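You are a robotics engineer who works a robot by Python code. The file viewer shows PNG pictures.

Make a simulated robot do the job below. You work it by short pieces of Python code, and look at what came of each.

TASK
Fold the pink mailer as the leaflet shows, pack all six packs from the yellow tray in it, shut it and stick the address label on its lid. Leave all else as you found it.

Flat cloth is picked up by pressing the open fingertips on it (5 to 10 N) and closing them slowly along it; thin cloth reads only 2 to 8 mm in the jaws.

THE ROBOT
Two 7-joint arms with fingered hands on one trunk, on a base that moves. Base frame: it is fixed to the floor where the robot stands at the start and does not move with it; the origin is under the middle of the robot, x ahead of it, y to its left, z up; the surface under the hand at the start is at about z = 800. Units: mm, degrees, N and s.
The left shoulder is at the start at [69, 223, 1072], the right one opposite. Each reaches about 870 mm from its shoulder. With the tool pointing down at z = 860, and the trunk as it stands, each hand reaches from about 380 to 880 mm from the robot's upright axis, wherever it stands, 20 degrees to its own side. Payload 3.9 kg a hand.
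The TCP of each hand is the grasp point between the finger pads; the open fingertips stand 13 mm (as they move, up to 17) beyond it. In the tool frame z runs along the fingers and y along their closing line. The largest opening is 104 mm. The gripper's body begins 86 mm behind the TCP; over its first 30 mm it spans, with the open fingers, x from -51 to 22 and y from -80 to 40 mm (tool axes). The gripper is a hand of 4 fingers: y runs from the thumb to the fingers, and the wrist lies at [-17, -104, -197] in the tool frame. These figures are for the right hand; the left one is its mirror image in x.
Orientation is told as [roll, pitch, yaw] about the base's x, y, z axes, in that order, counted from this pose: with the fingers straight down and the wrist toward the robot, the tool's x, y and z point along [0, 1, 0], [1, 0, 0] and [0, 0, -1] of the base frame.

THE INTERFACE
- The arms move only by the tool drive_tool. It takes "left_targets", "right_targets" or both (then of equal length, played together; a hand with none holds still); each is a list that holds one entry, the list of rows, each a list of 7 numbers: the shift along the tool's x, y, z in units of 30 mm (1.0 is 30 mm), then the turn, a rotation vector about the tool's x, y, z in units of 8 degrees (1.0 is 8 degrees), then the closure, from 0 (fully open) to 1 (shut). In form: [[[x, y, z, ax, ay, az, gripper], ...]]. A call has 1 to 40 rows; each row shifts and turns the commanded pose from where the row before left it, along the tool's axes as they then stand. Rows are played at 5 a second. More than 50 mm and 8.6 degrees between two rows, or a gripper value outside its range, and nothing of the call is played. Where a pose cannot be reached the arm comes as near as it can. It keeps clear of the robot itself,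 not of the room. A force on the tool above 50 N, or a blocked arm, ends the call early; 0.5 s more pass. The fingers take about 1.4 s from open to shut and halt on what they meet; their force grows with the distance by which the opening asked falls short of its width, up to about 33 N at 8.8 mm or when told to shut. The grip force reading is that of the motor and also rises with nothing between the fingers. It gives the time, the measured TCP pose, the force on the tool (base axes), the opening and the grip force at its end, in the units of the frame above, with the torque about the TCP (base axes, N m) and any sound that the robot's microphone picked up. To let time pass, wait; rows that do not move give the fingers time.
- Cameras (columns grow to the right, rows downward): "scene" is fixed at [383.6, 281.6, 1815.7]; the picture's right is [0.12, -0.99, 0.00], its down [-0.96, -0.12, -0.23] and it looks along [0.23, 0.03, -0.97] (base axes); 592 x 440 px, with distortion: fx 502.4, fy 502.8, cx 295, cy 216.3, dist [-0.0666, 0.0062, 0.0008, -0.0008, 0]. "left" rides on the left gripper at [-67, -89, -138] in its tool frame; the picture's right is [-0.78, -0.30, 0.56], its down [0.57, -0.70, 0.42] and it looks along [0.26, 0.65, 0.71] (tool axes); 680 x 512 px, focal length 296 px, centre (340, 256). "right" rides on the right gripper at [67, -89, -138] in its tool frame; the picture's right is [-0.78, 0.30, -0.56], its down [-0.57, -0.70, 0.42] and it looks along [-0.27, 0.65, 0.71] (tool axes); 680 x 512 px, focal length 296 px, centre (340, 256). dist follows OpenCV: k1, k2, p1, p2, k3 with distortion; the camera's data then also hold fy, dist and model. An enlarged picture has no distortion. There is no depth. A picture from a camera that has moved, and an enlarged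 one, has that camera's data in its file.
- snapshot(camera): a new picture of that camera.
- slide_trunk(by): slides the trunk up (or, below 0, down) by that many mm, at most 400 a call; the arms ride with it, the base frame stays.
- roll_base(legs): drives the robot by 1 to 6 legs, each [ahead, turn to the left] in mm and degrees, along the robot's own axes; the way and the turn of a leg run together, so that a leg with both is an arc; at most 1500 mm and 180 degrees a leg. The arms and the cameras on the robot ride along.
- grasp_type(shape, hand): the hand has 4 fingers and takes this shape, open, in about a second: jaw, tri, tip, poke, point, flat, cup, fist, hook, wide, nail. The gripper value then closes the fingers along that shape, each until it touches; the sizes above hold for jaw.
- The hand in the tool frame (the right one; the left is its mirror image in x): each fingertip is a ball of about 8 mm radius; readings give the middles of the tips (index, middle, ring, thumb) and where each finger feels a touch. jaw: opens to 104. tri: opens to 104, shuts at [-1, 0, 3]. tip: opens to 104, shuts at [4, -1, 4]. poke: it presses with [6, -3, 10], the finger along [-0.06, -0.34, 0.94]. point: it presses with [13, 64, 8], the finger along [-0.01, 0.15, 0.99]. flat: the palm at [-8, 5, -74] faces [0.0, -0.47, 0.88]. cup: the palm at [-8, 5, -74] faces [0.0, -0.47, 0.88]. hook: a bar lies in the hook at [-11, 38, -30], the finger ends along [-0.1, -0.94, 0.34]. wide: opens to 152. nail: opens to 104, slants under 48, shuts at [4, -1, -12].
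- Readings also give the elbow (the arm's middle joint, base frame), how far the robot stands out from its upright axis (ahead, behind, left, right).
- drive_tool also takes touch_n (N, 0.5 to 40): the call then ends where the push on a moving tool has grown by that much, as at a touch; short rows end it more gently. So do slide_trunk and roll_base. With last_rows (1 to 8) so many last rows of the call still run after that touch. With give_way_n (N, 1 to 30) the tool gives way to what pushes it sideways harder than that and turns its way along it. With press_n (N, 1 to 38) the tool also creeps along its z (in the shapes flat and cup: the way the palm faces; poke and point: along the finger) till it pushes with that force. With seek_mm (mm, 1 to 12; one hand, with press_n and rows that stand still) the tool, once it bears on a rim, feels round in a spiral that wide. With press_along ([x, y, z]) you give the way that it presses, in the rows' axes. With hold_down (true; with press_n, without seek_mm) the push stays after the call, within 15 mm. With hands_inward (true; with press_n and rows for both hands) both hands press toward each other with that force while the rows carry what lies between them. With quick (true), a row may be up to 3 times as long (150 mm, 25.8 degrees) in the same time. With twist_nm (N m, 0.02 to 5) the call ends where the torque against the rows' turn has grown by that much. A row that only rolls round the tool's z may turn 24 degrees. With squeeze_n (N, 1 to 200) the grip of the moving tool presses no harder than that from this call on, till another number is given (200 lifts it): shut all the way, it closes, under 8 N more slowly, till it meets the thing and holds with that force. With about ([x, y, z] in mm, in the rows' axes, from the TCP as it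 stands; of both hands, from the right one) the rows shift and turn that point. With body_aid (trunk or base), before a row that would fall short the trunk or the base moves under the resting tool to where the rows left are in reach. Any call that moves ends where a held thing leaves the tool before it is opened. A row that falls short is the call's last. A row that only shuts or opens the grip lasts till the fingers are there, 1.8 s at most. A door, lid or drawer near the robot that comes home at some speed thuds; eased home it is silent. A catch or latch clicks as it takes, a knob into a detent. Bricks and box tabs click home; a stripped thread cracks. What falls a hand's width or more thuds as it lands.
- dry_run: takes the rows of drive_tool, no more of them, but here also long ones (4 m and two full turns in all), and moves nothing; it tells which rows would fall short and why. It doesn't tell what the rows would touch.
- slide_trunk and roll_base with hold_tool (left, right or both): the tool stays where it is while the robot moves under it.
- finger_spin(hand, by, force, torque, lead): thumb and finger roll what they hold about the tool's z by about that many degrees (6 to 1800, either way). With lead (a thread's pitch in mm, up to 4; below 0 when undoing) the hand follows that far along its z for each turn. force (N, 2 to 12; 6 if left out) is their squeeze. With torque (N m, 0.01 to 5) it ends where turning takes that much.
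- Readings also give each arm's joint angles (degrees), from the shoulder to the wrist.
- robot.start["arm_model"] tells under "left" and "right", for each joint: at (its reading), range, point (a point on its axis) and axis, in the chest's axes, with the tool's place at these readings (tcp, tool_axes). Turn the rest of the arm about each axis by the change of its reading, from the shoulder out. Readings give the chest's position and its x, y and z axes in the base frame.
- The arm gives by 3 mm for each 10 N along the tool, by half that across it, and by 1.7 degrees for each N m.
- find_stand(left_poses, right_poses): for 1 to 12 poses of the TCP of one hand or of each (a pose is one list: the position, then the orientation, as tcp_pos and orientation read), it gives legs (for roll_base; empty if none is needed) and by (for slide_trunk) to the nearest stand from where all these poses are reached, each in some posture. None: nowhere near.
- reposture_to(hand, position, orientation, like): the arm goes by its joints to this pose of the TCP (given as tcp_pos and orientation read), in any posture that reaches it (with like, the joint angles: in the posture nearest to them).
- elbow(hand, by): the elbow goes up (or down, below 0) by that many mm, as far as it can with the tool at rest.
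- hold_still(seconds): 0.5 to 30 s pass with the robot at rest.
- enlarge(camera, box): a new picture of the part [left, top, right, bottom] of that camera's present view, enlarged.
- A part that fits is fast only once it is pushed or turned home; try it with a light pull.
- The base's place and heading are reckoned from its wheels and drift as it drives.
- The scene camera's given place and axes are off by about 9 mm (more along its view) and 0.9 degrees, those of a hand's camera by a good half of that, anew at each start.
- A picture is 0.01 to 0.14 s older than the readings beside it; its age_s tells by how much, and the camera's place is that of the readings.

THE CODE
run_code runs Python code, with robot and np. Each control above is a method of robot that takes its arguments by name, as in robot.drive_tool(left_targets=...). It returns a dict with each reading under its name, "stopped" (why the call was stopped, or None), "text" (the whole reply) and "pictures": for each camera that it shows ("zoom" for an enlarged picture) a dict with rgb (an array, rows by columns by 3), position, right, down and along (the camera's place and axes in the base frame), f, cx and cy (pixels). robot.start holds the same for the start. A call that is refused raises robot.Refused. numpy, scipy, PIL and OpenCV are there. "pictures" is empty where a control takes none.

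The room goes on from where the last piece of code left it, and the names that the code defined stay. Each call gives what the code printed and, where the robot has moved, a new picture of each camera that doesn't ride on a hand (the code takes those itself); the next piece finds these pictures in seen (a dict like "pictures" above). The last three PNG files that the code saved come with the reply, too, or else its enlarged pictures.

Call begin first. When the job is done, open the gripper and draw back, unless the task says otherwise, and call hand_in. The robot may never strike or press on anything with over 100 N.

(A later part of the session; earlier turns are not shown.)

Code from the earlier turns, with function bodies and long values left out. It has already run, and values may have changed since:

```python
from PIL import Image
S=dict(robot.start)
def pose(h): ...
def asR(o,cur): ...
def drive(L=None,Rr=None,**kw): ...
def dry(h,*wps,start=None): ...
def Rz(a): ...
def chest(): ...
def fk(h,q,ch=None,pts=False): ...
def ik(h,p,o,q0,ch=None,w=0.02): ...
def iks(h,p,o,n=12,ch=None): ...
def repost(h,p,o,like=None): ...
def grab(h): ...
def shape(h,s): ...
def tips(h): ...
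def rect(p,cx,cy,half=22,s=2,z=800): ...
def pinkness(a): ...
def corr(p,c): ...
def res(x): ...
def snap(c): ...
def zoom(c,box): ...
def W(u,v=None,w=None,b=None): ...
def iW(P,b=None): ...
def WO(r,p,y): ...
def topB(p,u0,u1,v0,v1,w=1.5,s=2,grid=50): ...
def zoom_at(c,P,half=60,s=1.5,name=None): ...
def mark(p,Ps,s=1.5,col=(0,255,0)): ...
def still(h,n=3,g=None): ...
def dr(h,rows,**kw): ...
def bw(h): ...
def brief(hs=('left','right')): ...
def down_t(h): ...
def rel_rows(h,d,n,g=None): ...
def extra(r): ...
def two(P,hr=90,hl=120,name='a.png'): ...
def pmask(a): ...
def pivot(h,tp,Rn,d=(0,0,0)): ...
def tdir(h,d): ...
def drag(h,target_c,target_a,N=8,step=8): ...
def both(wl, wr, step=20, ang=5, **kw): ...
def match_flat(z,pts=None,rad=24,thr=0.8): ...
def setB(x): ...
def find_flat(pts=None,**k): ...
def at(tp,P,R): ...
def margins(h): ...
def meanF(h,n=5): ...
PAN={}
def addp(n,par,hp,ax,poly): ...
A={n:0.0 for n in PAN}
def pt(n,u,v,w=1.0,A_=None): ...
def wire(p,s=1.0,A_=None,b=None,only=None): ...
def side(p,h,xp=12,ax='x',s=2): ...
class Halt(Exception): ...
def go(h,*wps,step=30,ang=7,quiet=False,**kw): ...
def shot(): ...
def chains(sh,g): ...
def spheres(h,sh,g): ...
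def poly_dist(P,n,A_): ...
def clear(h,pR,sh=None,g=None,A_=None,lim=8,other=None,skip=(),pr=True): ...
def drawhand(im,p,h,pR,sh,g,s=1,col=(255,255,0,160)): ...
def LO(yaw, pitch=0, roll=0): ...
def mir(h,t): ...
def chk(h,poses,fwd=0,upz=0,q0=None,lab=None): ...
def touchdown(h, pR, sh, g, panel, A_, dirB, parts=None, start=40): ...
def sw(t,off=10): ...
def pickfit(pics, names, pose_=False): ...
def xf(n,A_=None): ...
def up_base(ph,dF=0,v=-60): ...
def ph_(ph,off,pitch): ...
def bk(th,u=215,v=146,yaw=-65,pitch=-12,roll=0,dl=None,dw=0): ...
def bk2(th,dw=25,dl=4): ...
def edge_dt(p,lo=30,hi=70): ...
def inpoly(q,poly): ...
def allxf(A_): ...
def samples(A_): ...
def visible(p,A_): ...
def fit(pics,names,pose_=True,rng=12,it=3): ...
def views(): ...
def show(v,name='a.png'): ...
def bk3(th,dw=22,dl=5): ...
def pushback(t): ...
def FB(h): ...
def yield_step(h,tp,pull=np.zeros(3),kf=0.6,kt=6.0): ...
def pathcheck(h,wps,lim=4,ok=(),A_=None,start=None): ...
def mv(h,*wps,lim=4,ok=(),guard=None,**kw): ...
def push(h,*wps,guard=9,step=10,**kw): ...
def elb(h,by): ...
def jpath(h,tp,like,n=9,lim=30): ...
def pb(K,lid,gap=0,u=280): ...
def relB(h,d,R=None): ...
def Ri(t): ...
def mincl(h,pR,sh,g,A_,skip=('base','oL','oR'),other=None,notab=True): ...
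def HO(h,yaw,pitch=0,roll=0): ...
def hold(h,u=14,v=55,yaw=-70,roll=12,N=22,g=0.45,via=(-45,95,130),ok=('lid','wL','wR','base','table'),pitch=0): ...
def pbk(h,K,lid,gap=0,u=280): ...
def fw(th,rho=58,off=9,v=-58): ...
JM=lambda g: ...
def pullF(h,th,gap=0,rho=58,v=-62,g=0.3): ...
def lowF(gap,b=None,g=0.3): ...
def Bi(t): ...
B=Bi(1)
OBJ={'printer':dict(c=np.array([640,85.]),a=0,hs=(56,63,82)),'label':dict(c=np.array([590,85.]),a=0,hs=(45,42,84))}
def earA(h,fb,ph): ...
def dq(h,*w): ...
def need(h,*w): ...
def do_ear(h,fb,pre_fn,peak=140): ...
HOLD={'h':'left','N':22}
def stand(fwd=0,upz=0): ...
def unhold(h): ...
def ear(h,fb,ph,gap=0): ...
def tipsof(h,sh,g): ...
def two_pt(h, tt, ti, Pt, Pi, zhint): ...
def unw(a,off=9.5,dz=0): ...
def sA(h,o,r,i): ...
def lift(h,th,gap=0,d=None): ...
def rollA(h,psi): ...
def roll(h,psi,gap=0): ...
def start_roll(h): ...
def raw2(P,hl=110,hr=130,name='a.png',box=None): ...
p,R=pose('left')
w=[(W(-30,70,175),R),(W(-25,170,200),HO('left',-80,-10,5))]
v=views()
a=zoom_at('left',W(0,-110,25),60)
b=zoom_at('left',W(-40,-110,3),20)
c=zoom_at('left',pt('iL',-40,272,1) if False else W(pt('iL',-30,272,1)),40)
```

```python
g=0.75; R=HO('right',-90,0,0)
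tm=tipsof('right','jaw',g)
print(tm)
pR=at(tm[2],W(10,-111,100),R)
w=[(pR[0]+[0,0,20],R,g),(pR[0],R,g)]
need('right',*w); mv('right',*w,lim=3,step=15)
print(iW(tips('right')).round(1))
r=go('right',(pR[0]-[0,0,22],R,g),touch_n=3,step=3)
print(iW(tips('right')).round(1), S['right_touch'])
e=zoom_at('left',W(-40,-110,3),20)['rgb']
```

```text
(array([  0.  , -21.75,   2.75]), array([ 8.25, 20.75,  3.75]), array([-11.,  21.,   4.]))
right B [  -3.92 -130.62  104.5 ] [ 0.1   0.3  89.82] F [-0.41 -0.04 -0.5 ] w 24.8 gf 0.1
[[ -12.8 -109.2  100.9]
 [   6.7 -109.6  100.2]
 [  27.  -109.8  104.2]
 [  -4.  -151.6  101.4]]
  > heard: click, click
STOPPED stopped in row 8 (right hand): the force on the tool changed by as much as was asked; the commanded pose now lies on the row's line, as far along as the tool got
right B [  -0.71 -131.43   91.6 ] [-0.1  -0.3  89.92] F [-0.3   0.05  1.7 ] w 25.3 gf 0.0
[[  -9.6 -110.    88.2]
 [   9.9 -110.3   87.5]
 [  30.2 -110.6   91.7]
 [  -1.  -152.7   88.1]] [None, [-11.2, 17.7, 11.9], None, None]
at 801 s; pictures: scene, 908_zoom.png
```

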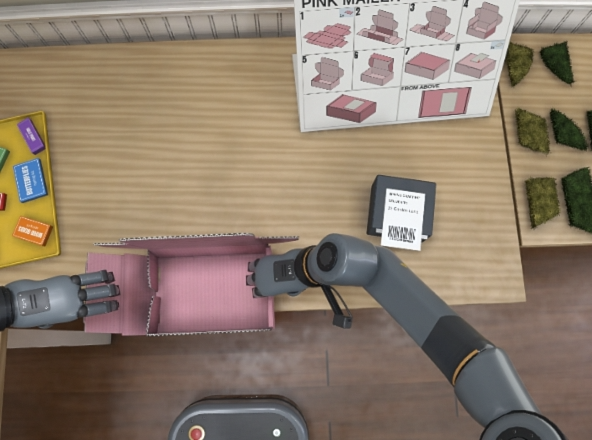

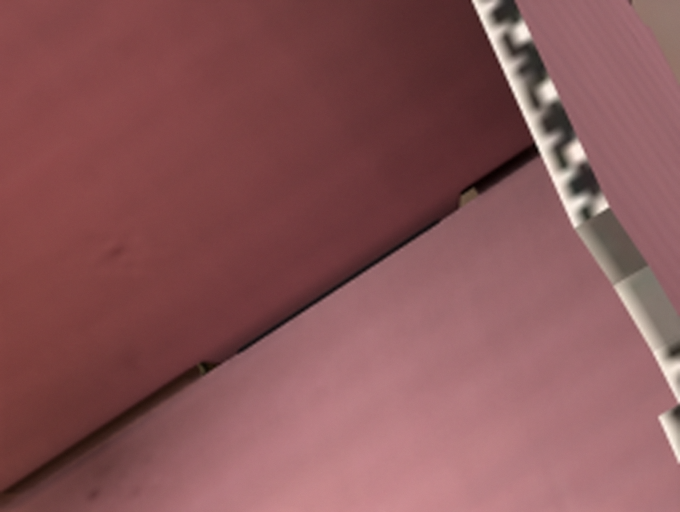

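```python
dr('right',still('right',8),press_n=10,press_along=down_t('right')); bw('right')
e1=zoom_at('left',W(-40,-110,3),20)['rgb']
p,R=pose('right')
go('right',(p+[0,0,30],R),step=8)
e2=zoom_at('left',W(-40,-110,3),20)['rgb']
Image.fromarray(np.hstack([e,e1,e2])).save('d3.png')
```

```text
right B [  -0.24 -131.     89.5 ] [-0.3  -0.6  90.02] F [-0.1   0.62 11.6 ] w 25.3 gf 0.1
right B [  -2.3 -132.5  116.4] [ 0.1  -0.2  90.02] F [-0.38  0.16 -0.9 ] w 25.3 gf 0.1
at 804 s; pictures: scene
```

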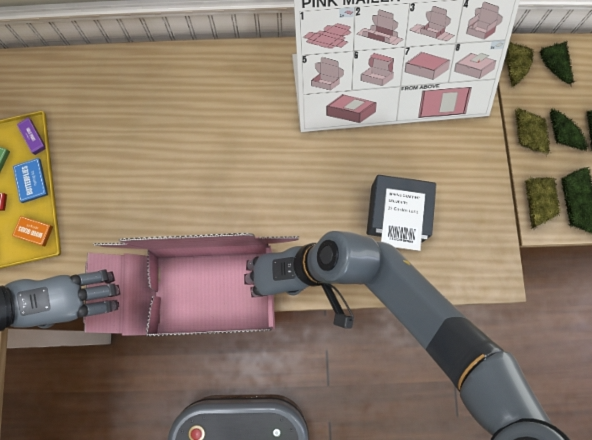

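View /workdir/runs/start0/d3.png

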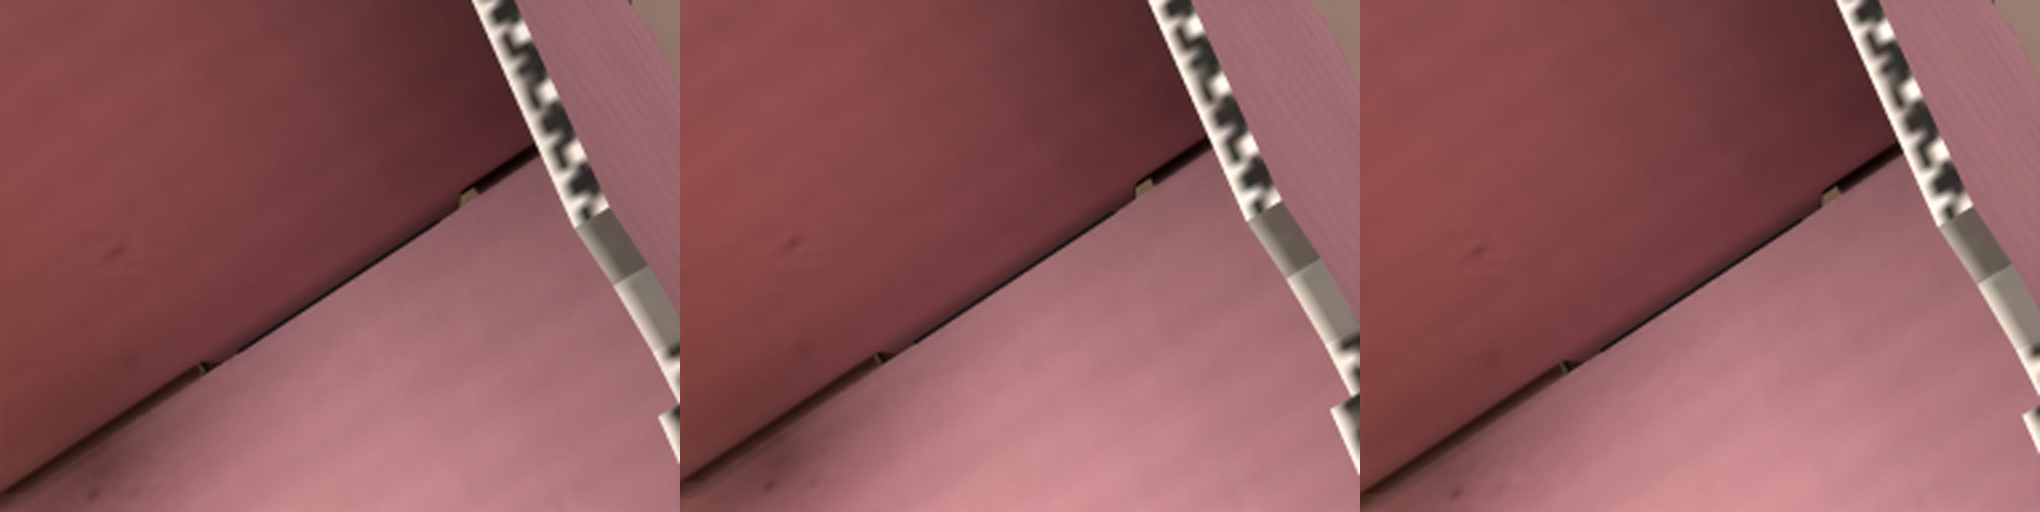

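```python
p,R=pose('right')
w=[(W(-25,-90,135),HO('right',-80,0,6),0.45)]
need('right',*w); mv('right',*w,lim=3,step=20)
hold('right',u=12,v=38,via=(-30,55,125)); HOLD['h']='right'
v=views(); fit(v,['F','K','lid','oL','iL','eFL','eKL','wL']); show(v,'d4.png')
```

```text
right B [-25.22 -90.25 135.3 ] [-6.4   0.1  80.12] F [0.14 0.89 0.  ] w 54.8 gf 0.2
hold path {}
right B [ 11.44 -37.07  17.9 ] [-12.    -1.6   70.12] F [-4.16 -5.11 22.8 ] w 56.1 gf 0.1
[[15.0, -1.0, 13.0], [36.0, -6.0, 18.0], [54.0, -14.0, 26.0], [-1.0, -72.0, 14.0]]
{'F': 88.6, 'K': 86.5, 'lid': 9.7, 'oL': 52.6, 'iL': 0.8, 'eFL': 97.3, 'eKL': 94.0, 'wL': -4.0} [429.6 441.4] 9.23 med px 0.84
at 813 s; pictures: scene, d4.png
```

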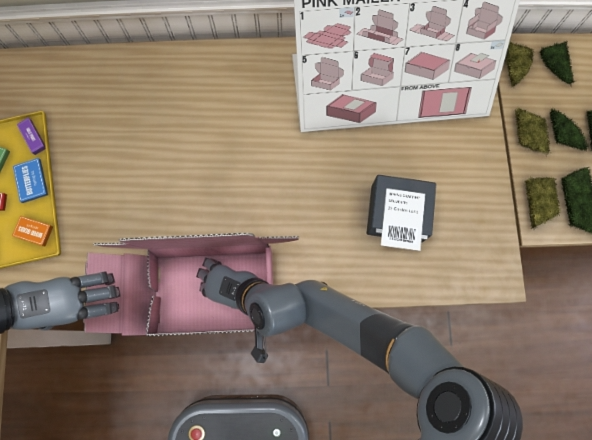

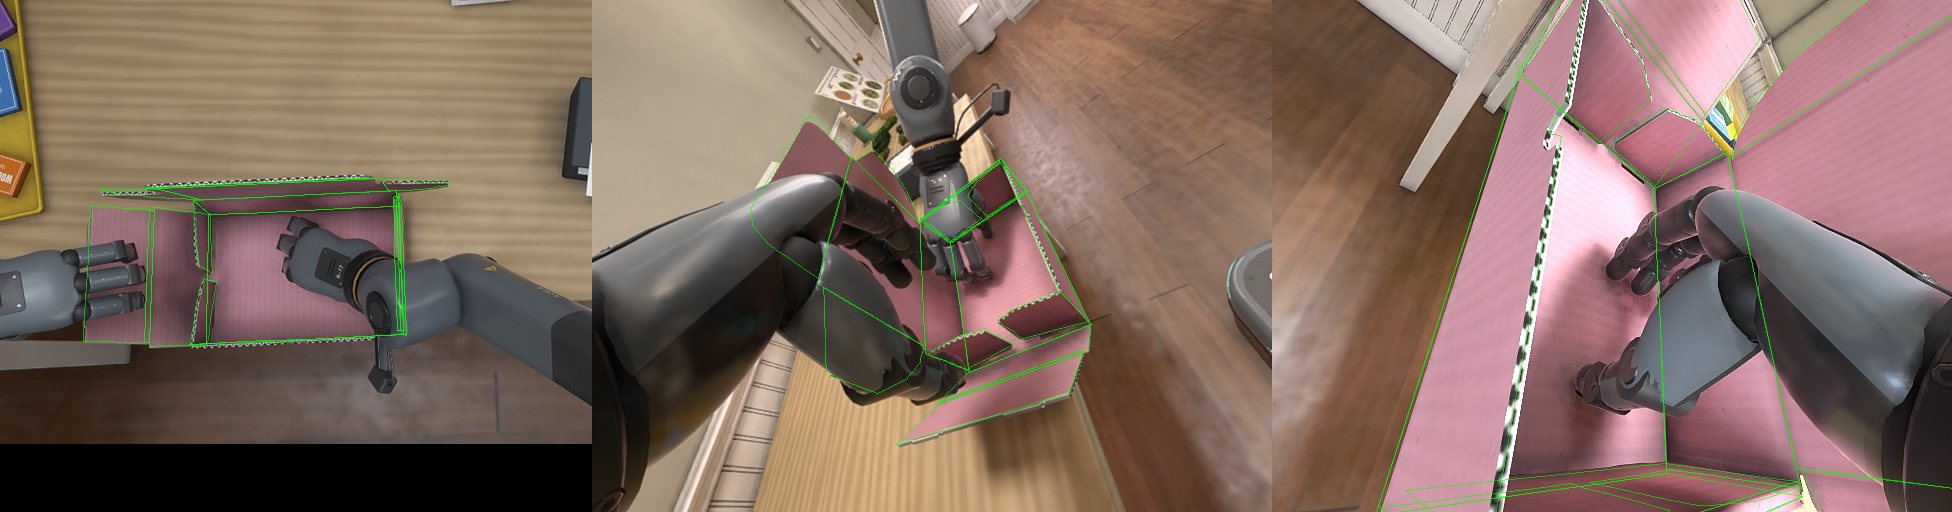

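```python
h='left'; s=1
RQ={p:roll(h,p) for p in(54,62,70,80,90,100,110,122,135,148,160,172,185,200,210,220,230,240,248,255,262,270)}
q0=roll(h,54,14); pre=[(q0[0]+Rz(B['a'])@[-5,40*s,90],q0[1],0.33),(q0[0]+Rz(B['a'])@[0,25*s,15],q0[1],0.33)]
print(dq(h,*pre,q0,*[RQ[p] for p in(90,135,185,230,270)]))
for k,q in [('pre0',pre[0]),('pre1',pre[1]),('q0',q0)]+list(RQ.items()):
    wr=q[0]+q[1]@[17,-104,-197]
    print(k,iW(q[0]).round(),round(q[2],2),'wrist',wr.round(),end=' ')
    clear(h,q[:2],'jaw',q[2],rollA(h,k) if not isinstance(k,str) else None,lim=6,other=True)
```

```text
every row is in reach
pre0 [-16. 294. 161.] 0.33 wrist [ 349.  945. 1016.]    clear
pre1 [-11. 279.  86.] 0.33 wrist [356. 931. 941.]    clear
q0 [-11. 254.  71.] 0.33 wrist [360. 906. 926.]    clear
54 [-11. 242.  79.] 0.33 wrist [362. 895. 934.]    middle2/iL:-0 index2/iL:1 ring2/iL:1 middle1/iL:3 index1/iL:4 ring1/iL:6
62 [-11. 228.  90.] 0.33 wrist [364. 881. 943.]    middle2/iL:-0 index2/iL:0 ring2/iL:1 middle1/iL:4 index1/iL:5
70 [-11. 213.  97.] 0.33 wrist [367. 867. 948.]    middle2/iL:-0 index2/iL:1 ring2/iL:2
80 [-11. 193. 104.] 0.33 wrist [370. 847. 953.]    middle2/iL:-0 index2/iL:1 ring2/iL:3
90 [-11. 172. 108.] 0.33 wrist [373. 827. 955.]    middle2/iL:-0 index2/iL:1 ring2/iL:3
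100 [-11. 153. 110.] 0.33 wrist [376. 807. 962.]    middle2/iL:-0 index2/iL:1 ring2/iL:3
110 [-11. 141. 110.] 0.33 wrist [378. 794. 967.]    middle2/iL:-0 index2/iL:0 ring2/iL:3
122 [-11. 131. 107.] 0.33 wrist [380. 782. 970.]    middle2/iL:-0 index2/iL:1 ring2/iL:4
135 [-11. 119. 101.] 0.33 wrist [382. 769. 971.]    middle2/iL:-0 index2/iL:0 ring2/iL:3
148 [-11. 111.  95.] 0.33 wrist [385. 755. 980.]    middle2/iL:-0 index2/iL:0 ring2/iL:3
160 [-11. 105.  88.] 0.33 wrist [387. 743. 987.]    middle2/iL:-0 index2/iL:0 ring2/iL:4
172 [-11.  99.  80.] 0.38 wrist [388. 734. 984.]    middle2/iL:1 index2/iL:1 thumb2/oL:2 ring2/iL:5
185 [-11.  97.  72.] 0.41 wrist [ 391.  718. 1000.]    middle2/iL:1 index2/iL:1 thumb2/oL:2 ring2/iL:4
200 [-11.  96.  63.] 0.45 wrist [ 394.  697. 1016.]    middle2/iL:1 index2/iL:1 thumb2/oL:2 ring2/iL:4
210 [-11.  96.  56.] 0.49 wrist [ 396.  685. 1021.]    middle2/iL:1 index2/iL:1 thumb2/oL:2 ring2/iL:4
220 [-11.  98.  50.] 0.54 wrist [ 398.  674. 1026.]    index2/iL:1 middle2/iL:1 thumb2/oL:2 ring2/iL:4 thumb1/oL:6
230 [-11. 100.  45.] 0.59 wrist [ 399.  664. 1029.]    index2/iL:1 middle2/iL:1 thumb2/oL:2 ring2/iL:3 thumb1/oL:5
240 [-11. 103.  40.] 0.66 wrist [ 401.  654. 1033.]    index2/iL:1 middle2/iL:1 thumb2/oL:2 ring2/iL:3 thumb1/oL:5 thumb1/rL:6
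248 [-11. 106.  38.] 0.72 wrist [ 402.  646. 1036.]    index2/iL:1 middle2/iL:1 thumb2/oL:2 ring2/iL:3 thumb1/oL:4 thumb1/rL:5
255 [-11. 108.  36.] 0.78 wrist [ 403.  641. 1038.]    index2/iL:1 middle2/iL:1 thumb2/oL:2 ring2/iL:2 thumb1/oL:4 thumb1/rL:5
262 [-11. 111.  34.] 0.83 wrist [ 404.  637. 1039.]    index2/iL:1 middle2/iL:1 thumb2/oL:2 ring2/iL:2 middle2/eFL:3 index2/eFL:3 thumb1/oL:4 thumb1/rL:6
270 [-11. 114.  32.] 0.9 wrist [ 404.  636. 1039.]    index2/eFL:-3 middle2/eFL:-2 ring2/eKL:1 index2/iL:1 middle2/iL:1 middle2/eKL:1 ring2/iL:1 thumb2/oL:2 thumb1/oL:5
at 813 s; pictures: scene
```

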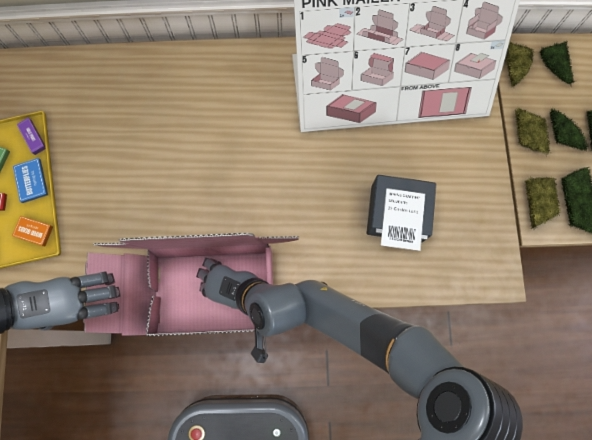

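```python
print(S['left_elbow'],S['left_joint angles'])
chk('left',[q[:2] for q in pre+[q0]+[RQ[p] for p in(70,90,135,185,230,270)]])
print(OBJ)
z=zoom('scene',[0,220,220,440]); Image.fromarray(z['rgb']).save('d5.png')
```

```text
[26.0, 884.1, 1080.8] [19.7, 65.7, -11.0, 128.8, 97.1, -67.0, -31.3]
   0 [ 12  48   8  86 132 -95 -75] err 0.0 margin 20 elbow [  13  840 1006]
   1 [ 14  44   2  77 128 -95 -85] err 0.0 margin 20 elbow [ 24 825 992]
   2 [ 13  41   0  79 126 -92 -86] err 0.0 margin 23 elbow [ 25 815 982]
   3 [ 12  38   1  88 124 -88 -80] err 0.0 margin 27 elbow [ 21 804 970]
   4 [ 11  35   0  93 121 -84 -76] err 0.0 margin 31 elbow [ 23 789 959]
   5 [ 13  34  -7  99 113 -76 -71] err 0.0 margin 39 elbow [ 30 784 957]
   6 [ 19  43 -22 105 102 -67 -61] err 0.0 margin 39 elbow [ 51 812 988]
   7 [ 33  52 -42 109  90 -62 -45] err 0.0 margin 35 elbow [  92  838 1045]
   8 [ 45  57 -58 110  85 -60 -35] err 0.0 margin 34 elbow [ 123  844 1090]
{'printer': {'c': array([640.,  85.]), 'a': 0, 'hs': (56, 63, 82)}, 'label': {'c': array([590.,  85.]), 'a': 0, 'hs': (45, 42, 84)}, 'tray': {'c': array([590., 955.]), 'a': 19, 'hs': (170, 128, 38)}, 'sidetable': {'c': array([-228., 1093.]), 'a': 8.3, 'hs': (500, 300, 35)}}
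at 813 s; pictures: d5.png
```

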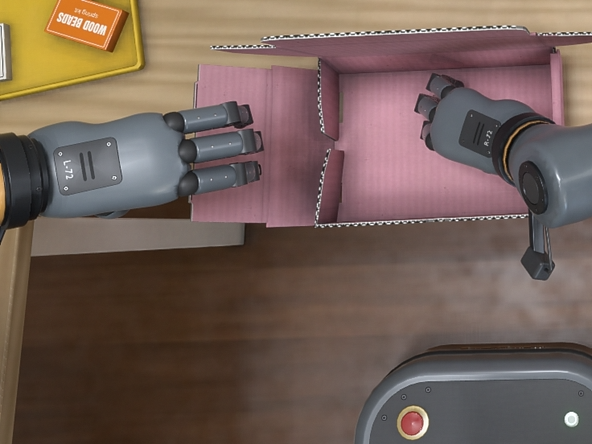

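```python
mv('left',pre[0],lim=5,step=20)
print(S['left_elbow'],S['left_joint angles'])
```

```text
left B [-16.67 293.41 160.6 ] [  0.4  -47.9  -90.43] F [ 0.56 -0.29 -0.8 ] w 68.0 gf 0.1
[17.2, 841.3, 1008.9] [12.2, 48.7, 7.8, 85.6, 132.7, -94.7, -76.0]
at 815 s; pictures: scene
```

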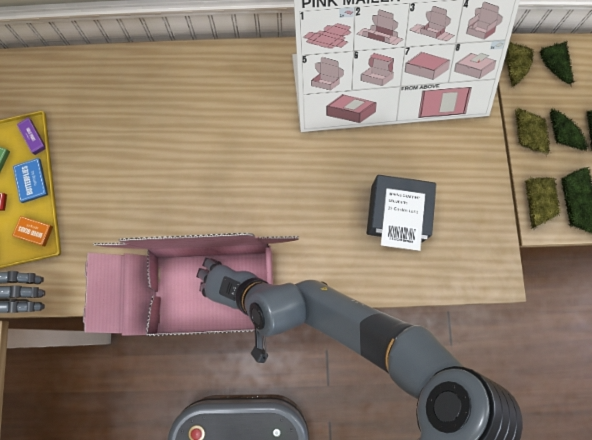

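```python
elb('left',70)
print(dq('left',pre[1],q0,RQ[90]))
chk('left',[q[:2] for q in pre+[q0]+[RQ[p] for p in(70,90,135,185,230,270)]])
v=[snap('left'),snap('right')]
Image.fromarray(np.hstack([p['rgb'] for p in v])).save('d6.png')
```

```text
left [ 16.5  66.7 -12.8  82.7 152.8 -85.5 -88.3] margin 11.199999999999989
[17.1, 885.3, 1079.2]
every row is in reach
   0 [ 12  48   8  86 132 -95 -75] err 0.0 margin 20 elbow [  13  840 1006]
   1 [ 14  44   2  77 128 -95 -85] err 0.0 margin 20 elbow [ 25 825 992]
   2 [ 13  41   0  79 126 -92 -86] err 0.0 margin 23 elbow [ 25 815 982]
   3 [ 12  38   1  88 124 -88 -80] err 0.0 margin 27 elbow [ 21 804 971]
   4 [ 11  35   0  93 121 -84 -76] err 0.0 margin 31 elbow [ 23 789 959]
   5 [ 13  34  -7  99 113 -76 -71] err 0.0 margin 39 elbow [ 30 784 957]
   6 [ 19  43 -22 105 102 -67 -61] err 0.0 margin 39 elbow [ 51 812 989]
   7 [ 33  52 -42 109  90 -62 -45] err 0.0 margin 35 elbow [  92  837 1045]
   8 [ 45  57 -58 110  85 -60 -35] err 0.0 margin 34 elbow [ 123  844 1091]
at 816 s; pictures: scene, d6.png
```

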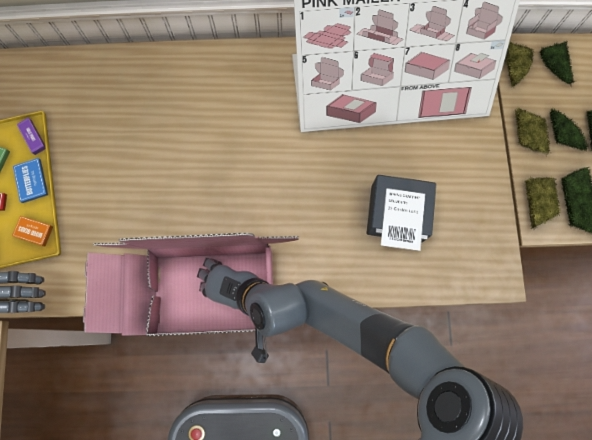

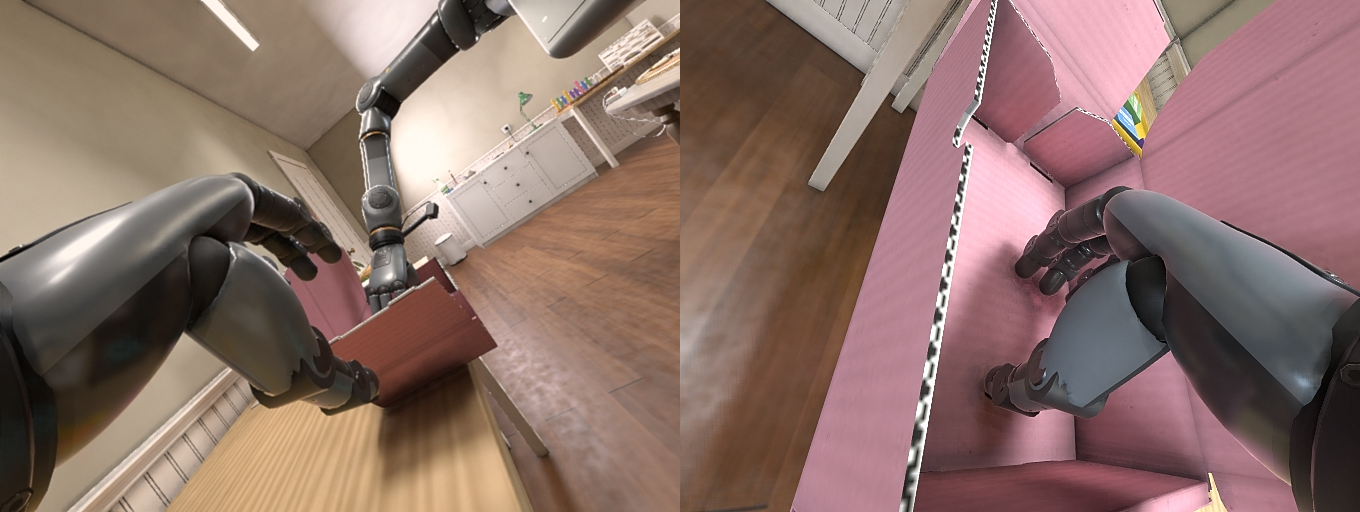

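```python
mid=((pre[0][0]+pre[1][0])/2,pre[0][1],0.33)
mv('left',mid,lim=5,step=20); print(S['left_elbow'],S['left_joint angles'])
if S['left_elbow'][2]<1030: raise Halt('elbow')
mv('left',pre[1],lim=5,step=20); print(S['left_elbow'],S['left_joint angles'])
if S['left_elbow'][2]<1020: raise Halt('elbow')
mv('left',q0,lim=3,step=10); print(S['left_elbow'],S['left_joint angles'])
```

```text
left B [-10.35 287.42 121.3 ] [ -0.1  -47.9  -90.03] F [-0.58  0.19  0.2 ] w 68.3 gf 0.0
[20.8, 865.7, 1041.5] [15.7, 57.7, -9.3, 79.3, 143.6, -88.2, -88.2]
left B [-11.62 279.02  87.3 ] [ -0.2  -48.1  -90.03] F [-0.89 -0.46 -0.9 ] w 68.3 gf 0.1
[25.7, 852.6, 1031.7] [15.9, 54.2, -10.9, 76.1, 140.6, -88.8, -91.3]
left B [-10.88 252.35  71.4 ] [  0.1  -48.1  -89.73] F [0.21 0.07 0.7 ] w 68.3 gf 0.0
[27.4, 847.5, 1016.3] [15.3, 51.7, -12.2, 78.0, 138.6, -85.4, -91.8]
at 820 s; pictures: scene
```

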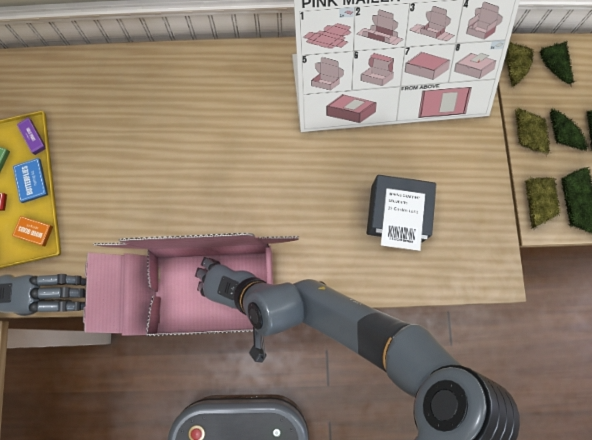

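```python
push('left',*[RQ[p] for p in(54,62,70,80,90,100,110,122,135)],guard=8); print(S['left_elbow'],S['left_touch']); bw('right')
A.update(rollA('left',135))
v=views(); fit(v,['oL','rL','iL','F','K','lid','wL'],rng=8); show(v,'d7.png')
```

```text
left B [-12.47 120.4  100.9 ] [  0.1  -44.1  -90.13] F [-0.19  1.96  1.6 ] w 67.9 gf 0.2
[38.7, 839.8, 1012.1] [None, [10.9, 41.7, 12.3], None, None]
right B [ 11.95 -34.22  16.7 ] [-12.1   -1.5   69.77] F [-1.11  1.29 22.4 ] w 52.9 gf 1.0
{'oL': 88.6, 'rL': 25.1, 'iL': 17.8, 'F': 89.8, 'K': 86.9, 'lid': 7.8, 'wL': -0.3} [428.5 440.1] 9.11 med px 0.94
at 826 s; pictures: scene, d7.png
```

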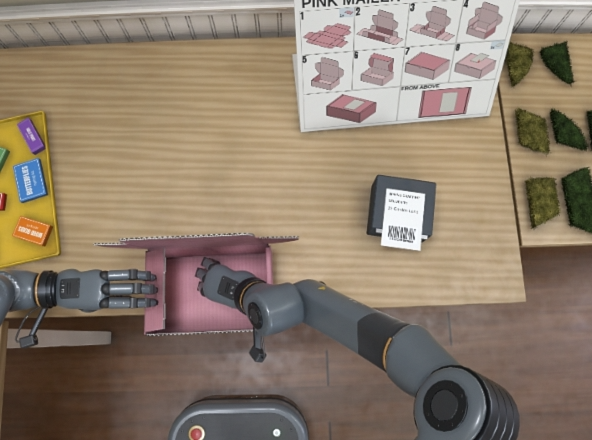

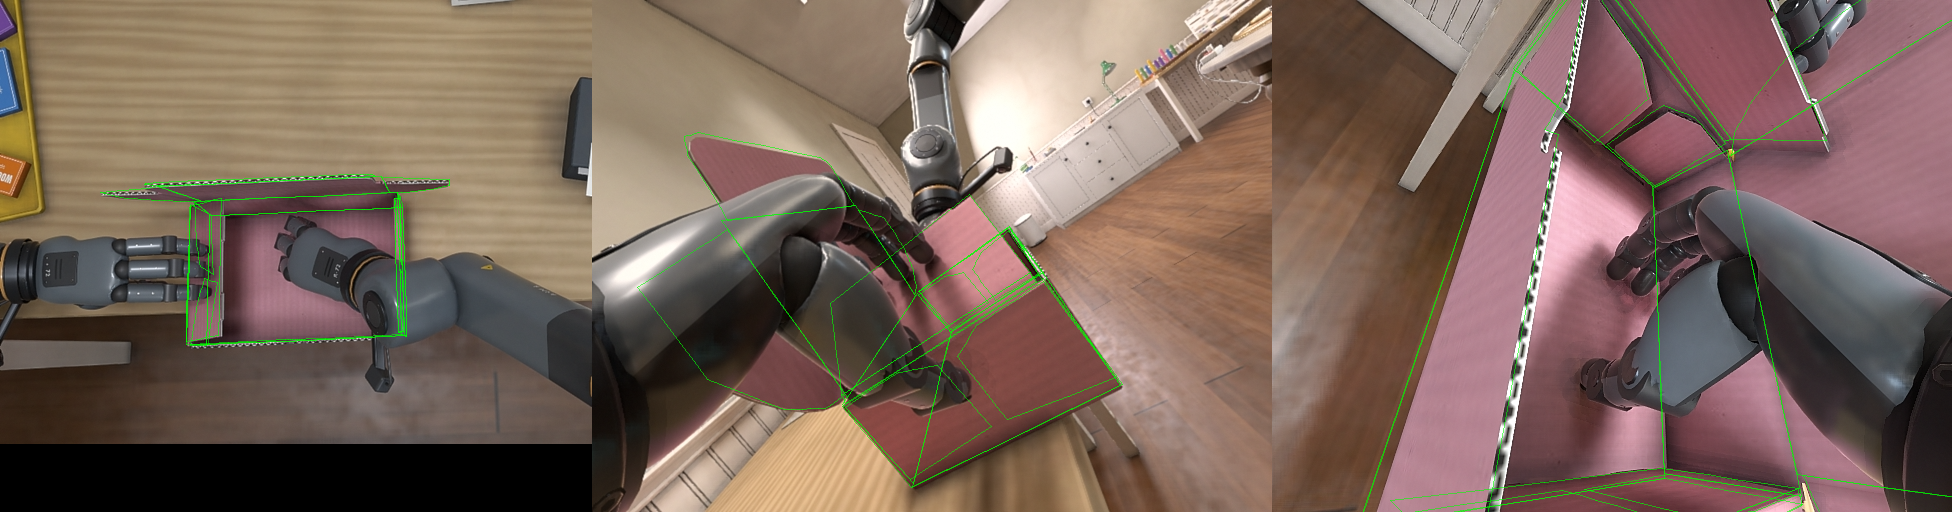

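```python
push('left',*[RQ[p] for p in(148,160,172,185)],guard=9); print(S['left_touch']); bw('right')
push('left',*[RQ[p] for p in(200,210,220,230)],guard=10,step=6); print(S['left_touch']); bw('right')
A.update(rollA('left',230))
v=views(); fit(v,['oL','rL','iL','F','K','lid'],rng=8); show(v,'d8.png')
```

```text
left B [-9.87 96.94 72.3 ] [ -0.3  -27.2  -89.61] F [ 0.2  -0.03  2.8 ] w 61.7 gf 0.0
[None, [12.9, 37.9, 12.9], None, None]
right B [ 13.29 -33.37  16.7 ] [-12.1   -1.5   69.89] F [-1.12 -0.02 21.3 ] w 52.9 gf 0.8
left B [ -8.93 101.55  45.5 ] [  0.1   -6.2  -90.01] F [ 0.3  -0.05  3.  ] w 37.4 gf 4.8
[[-8.8, 22.2, 8.3], [11.2, 22.4, 7.7], None, [-0.2, -18.0, 4.1]]
right B [ 13.29 -33.37  16.7 ] [-12.2   -1.5   69.89] F [-1.98  0.92 21.9 ] w 52.9 gf 0.6
{'oL': 97.0, 'rL': 72.2, 'iL': 67.6, 'F': 90.1, 'K': 85.4, 'lid': 11.0} [427.3 440.8] 9.2 med px 0.95
at 830 s; pictures: scene, d8.png
```

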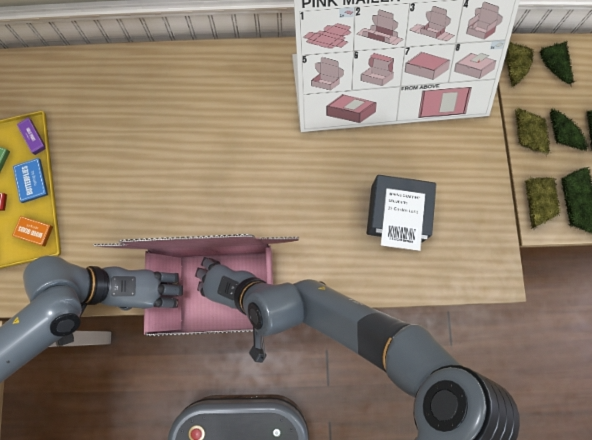

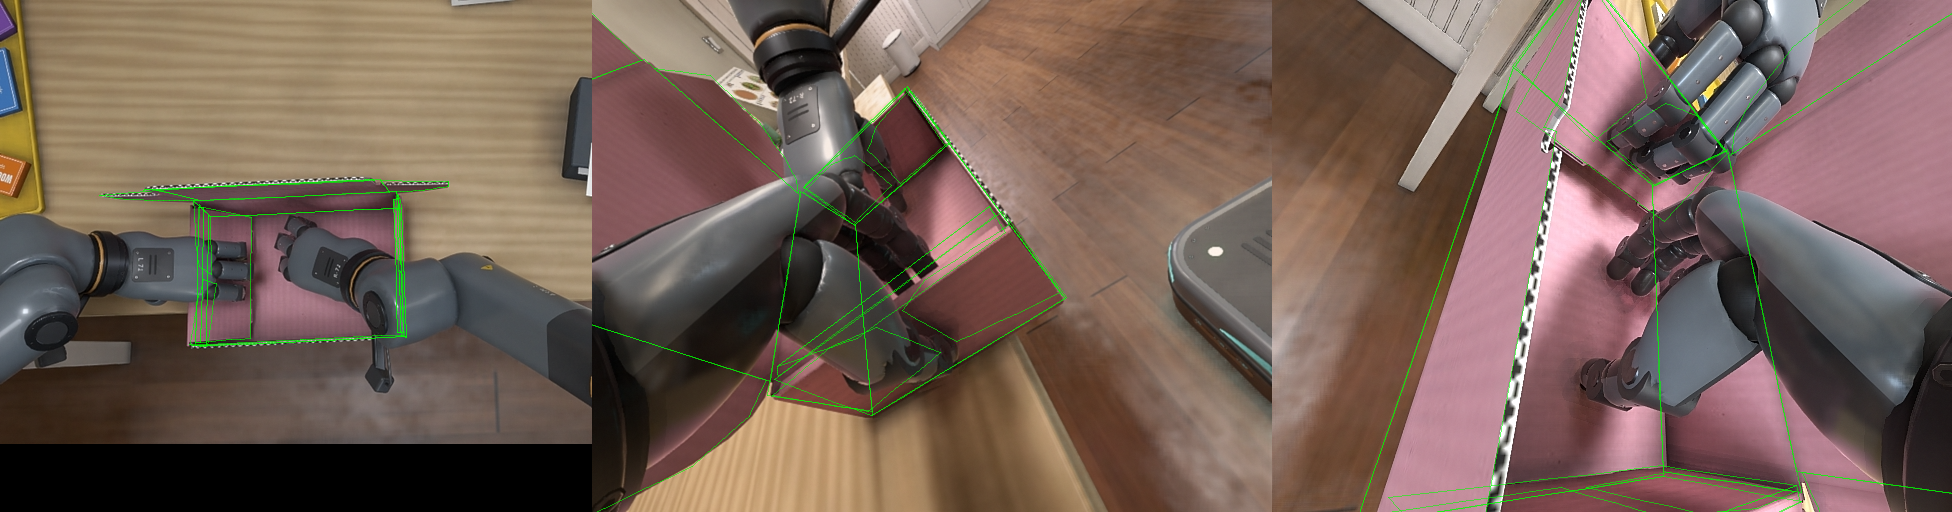

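```python
w=[(RQ[p][0]+[0,0,dz],RQ[p][1],RQ[p][2]) for p,dz in((240,2),(248,3),(255,4),(262,5),(270,6))]
for q in w:
    push('left',q,guard=12,step=4); print(S['left_touch'])
bw('right')
a=zoom_at('right',W(0,110,15),70)['rgb']; Image.fromarray(a).save('d9.png')
```

```text
left B [ -8.31 102.81  42.7 ] [ -0.   -2.3 -90. ] F [ 0.94 -0.46  2.3 ] w 34.9 gf 0.0
[[-9.5, 21.3, 8.7], [10.6, 21.1, 6.2], None, None]
left B [ -8.96 105.05  39.7 ] [ -0.1   1.1 -90. ] F [-0.5  -1.24  0.6 ] w 31.6 gf 8.3
[[-9.5, 16.7, 6.1], None, [31.2, 15.9, 3.0], [0.4, -11.4, 1.5]]
left B [ -8.12 108.36  40.2 ] [  0.3   2.9 -90. ] F [-0.45 -1.55  0.9 ] w 22.7 gf 9.0
[[-8.5, 15.4, 5.9], [10.8, 14.7, 5.9], [31.1, 12.9, 2.9], [0.5, -8.9, 0.9]]
left B [ -8.58 109.24  40.1 ] [ -0.    4.8 -89.9] F [ 0.66 -3.45  3.  ] w 22.3 gf 22.9
[[-8.1, 14.8, 4.5], [10.9, 15.2, 7.2], [31.3, 13.1, 1.7], [0.7, -8.3, 0.9]]
left B [ -9.28 111.18  39.3 ] [ -0.1   5.7 -90.3] F [ 1.56 -9.77  4.5 ] w 20.8 gf 30.0
[[-8.9, 14.7, 5.3], [11.1, 16.3, 8.5], [31.5, 13.6, 1.9], [0.3, -8.3, 0.8]]
right B [ 15.92 -35.33  16.8 ] [-12.1  -1.5  69.8] F [-0.94  1.67 23.3 ] w 52.9 gf 0.4
at 835 s; pictures: scene, d9.png
```

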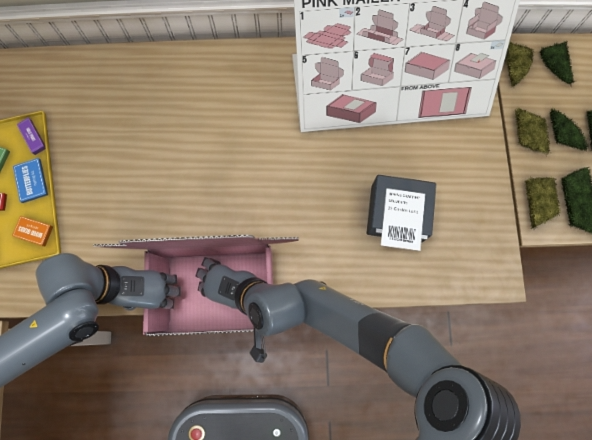

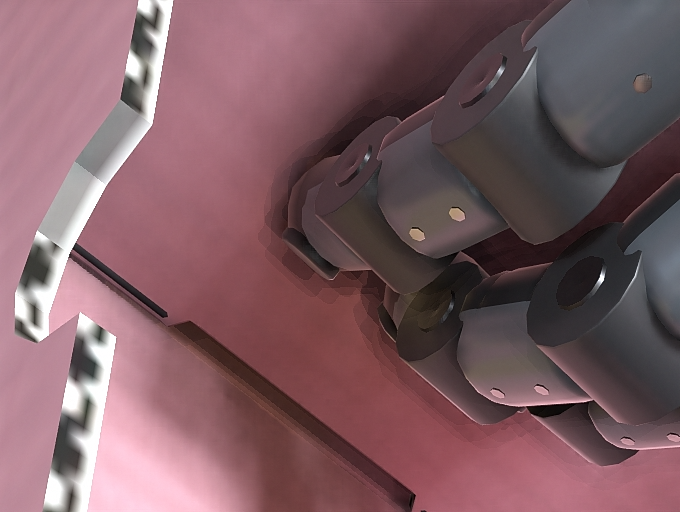

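```python
r=dr('left',still('left',4,1.0)); bw('left'); print(S['left_touch'])
for i in range(3):
    if S['left_width']<14.8: break
    F=FB('left')
    d=[0,float(np.clip(F[1]*0.15,-1.5,1.5)),2.5]
    dr('left',rel_rows('left',d,2,1.0)+still('left',2,1.0)); bw('left')
a=zoom_at('right',W(0,110,15),70)['rgb']; Image.fromarray(a).save('e1.png')
```

```text
left B [ -8.31 116.59  38.  ] [ -0.    6.6 -89.7] F [0.61 0.   4.7 ] w 14.8 gf 32.7
[[-8.2, 9.8, 2.3], [11.5, 9.2, 2.1], [29.8, 8.5, -0.9], [-0.3, -0.9, -1.2]]
left B [ -8.55 116.33  38.7 ] [  0.    6.7 -89.9] F [ 1.7  -0.78  0.5 ] w 13.2 gf 32.8
at 837 s; pictures: scene, e1.png
```

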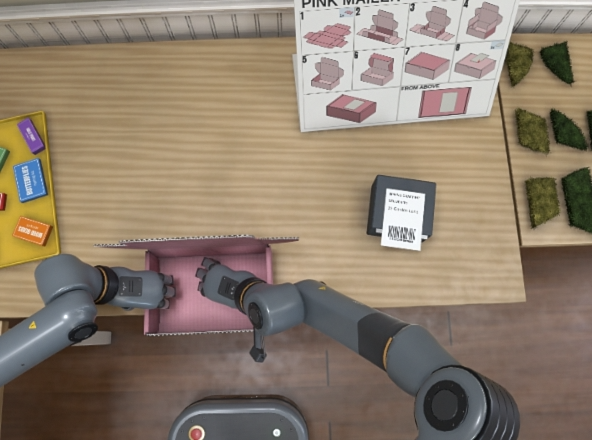

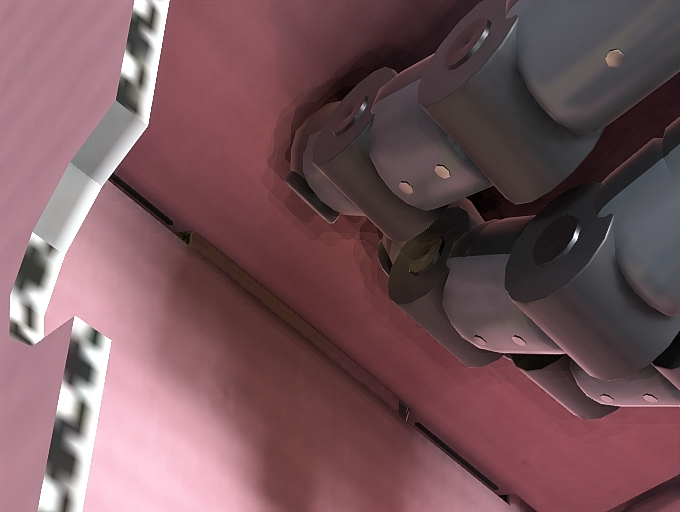

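```python
dr('left',rel_rows('left',[0,0,-4],2,1.0)+still('left',2,1.0)); bw('left')
a=zoom_at('right',W(0,110,15),70)['rgb']
r=dr('left',[[0,0,0,0,0,0,g] for g in np.linspace(0.92,0.72,10)]); bw('left'); print(S['left_touch'])
b=zoom_at('right',W(0,110,15),70)['rgb']; Image.fromarray(np.hstack([a,b])).save('e2.png')
```

```text
left B [ -7.5  115.95  38.  ] [  0.1   6.7 -89.9] F [1.04 0.14 8.  ] w 12.5 gf 33.4
  > heard: click, click
left B [ -7.35 116.23  37.7 ] [  0.1   6.7 -89.8] F [ 0.17 -0.23 -0.4 ] w 27.8 gf 0.0
[[-8.2, 8.3, 2.2], [11.3, 7.5, 3.4], [31.0, 6.8, -0.8], [-0.2, -2.1, 0.1]]
at 841 s; pictures: scene, e2.png
```

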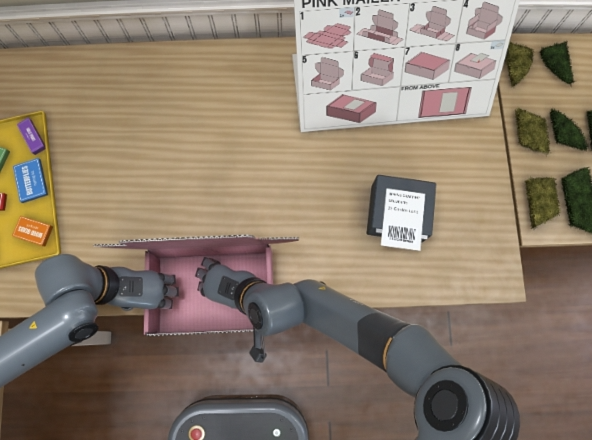

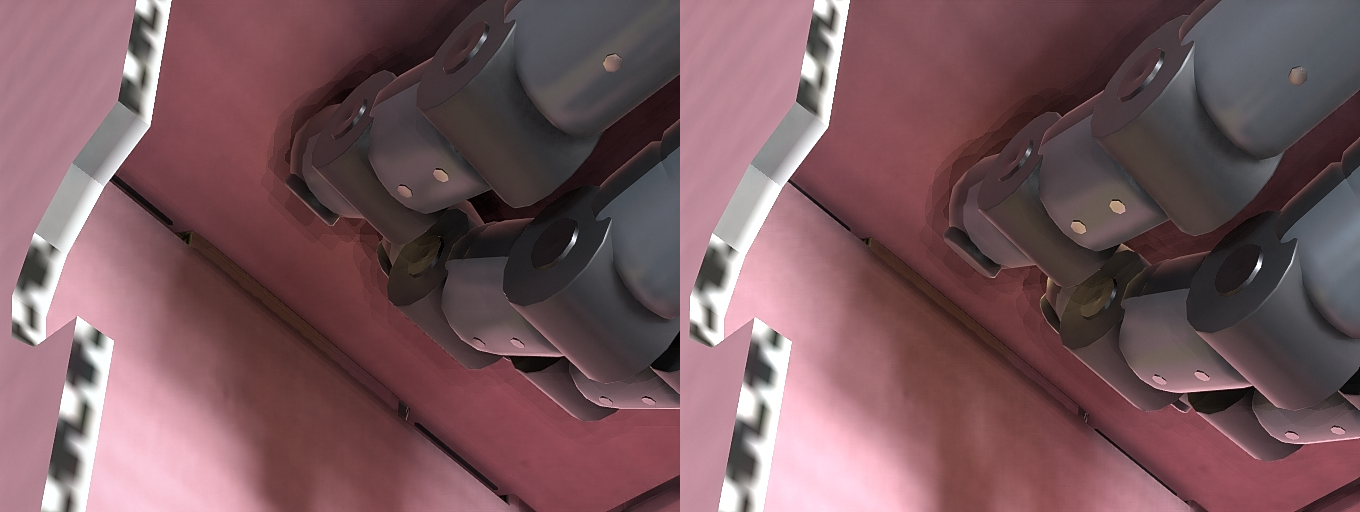

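```python
dr('left',still('left',4,0.55))
p,R=pose('left')
push('left',(p+[0,0,72],R,0.55),guard=6,step=10)
A.update(oL=90,rL=90,iL=90,eFL=90,eKL=90,F=90,K=87,lid=8)
g=0.75; R=HO('left',-90,0,0); tm=tipsof('left','jaw',g)
pR=at(tm[2],W(10,111,100),R)
mv('left',(pR[0]+[0,0,5],R,g),(pR[0],R,g),lim=3,step=15)
r=go('left',(pR[0]-[0,0,22],R,g),touch_n=3,step=3)
dr('left',still('left',6),press_n=9,press_along=down_t('left')); bw('left'); print(iW(tips('left')).round(1))
p,R=pose('left'); go('left',(p+[0,0,40],R),step=10)
print(PAN['wL'],PAN['tuck'],PAN['lid'],PAN['K'],PAN['F'])
```

```text
left B [-10.25 117.11 107.8 ] [  0.1   6.7 -89.8] F [-0.21 -0.07  0.1 ] w 44.3 gf 0.1
left B [  0.78 131.43 102.  ] [ -0.2   0.  -90. ] F [-0.49 -0.53 -0.9 ] w 27.8 gf 13.7
STOPPED stopped in row 5 (left hand): the force on the tool changed by as much as was asked; the commanded pose now lies on the row's line, as far along as the tool got
left B [ -1.13 132.14  91.6 ] [ -0.3   0.  -90. ] F [0.51 0.63 0.4 ] w 24.7 gf 0.1
left B [ -0.84 130.78  91.5 ] [ -0.2  -0.6 -90. ] F [-0.74 -0.18  9.5 ] w 25.3 gf 0.1
[[ -8.8 110.6  88.5]
 [ 10.6 109.8  87.7]
 [ 30.3 109.5  91.3]
 [ -1.2 151.7  88.7]]
left B [ -1.27 133.79 127.  ] [ -0.3  -0.1 -90. ] F [0.11 0.08 0.6 ] w 25.0 gf 0.1
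{'par': 'lid', 'hp': array([  0., 107.,   1.]), 'ax': array([1., 0., 0.]), 'poly': array([[154., 107.,   1.],
       [160., 128.,   1.],
       [180., 151.,   1.],
       [218., 173.,   1.],
       [272., 173.,   1.],
       [294., 107.,   1.]])} {'par': 'lid', 'hp': array([301.,   0.,   1.]), 'ax': array([ 0., -1.,  0.]), 'poly': array([[ 301., -102.,    1.],
       [ 350., -102.,    1.],
       [ 365.,  -96.,    1.],
       [ 371.,  -82.,    1.],
       [ 371.,   82.,    1.],
       [ 365.,   96.,    1.],
       [ 350.,  102.,    1.],
       [ 301.,  102.,    1.]])} {'par': 'K', 'hp': array([151.5,   0. ,   1. ]), 'ax': array([ 0., -1.,  0.]), 'poly': array([[ 151.5, -107. ,    1. ],
       [ 301. , -107. ,    1. ],
       [ 301. ,  107. ,    1. ],
       [ 151.5,  107. ,    1. ]])} {'par': 'base', 'hp': array([76.5,  0. ,  1. ]), 'ax': array([ 0., -1.,  0.]), 'poly': array([[  76.5, -115. ,    1. ],
       [ 151.5, -115. ,    1. ],
       [ 151.5,  115. ,    1. ],
       [  76.5,  115. ,    1. ]])} {'par': 'base', 'hp': array([-76.5,   0. ,   1. ]), 'ax': array([0., 1., 0.]), 'poly': array([[ -76.5, -115. ,    1. ],
       [-152. , -115. ,    1. ],
       [-152. ,  -11. ,    1. ],
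       [-142. ,    0. ,    1. ],
       [-152. ,   11. ,    1. ],
       [-152. ,  115. ,    1. ],
       [ -76.5,  115. ,    1. ]])}
at 852 s; pictures: scene
```

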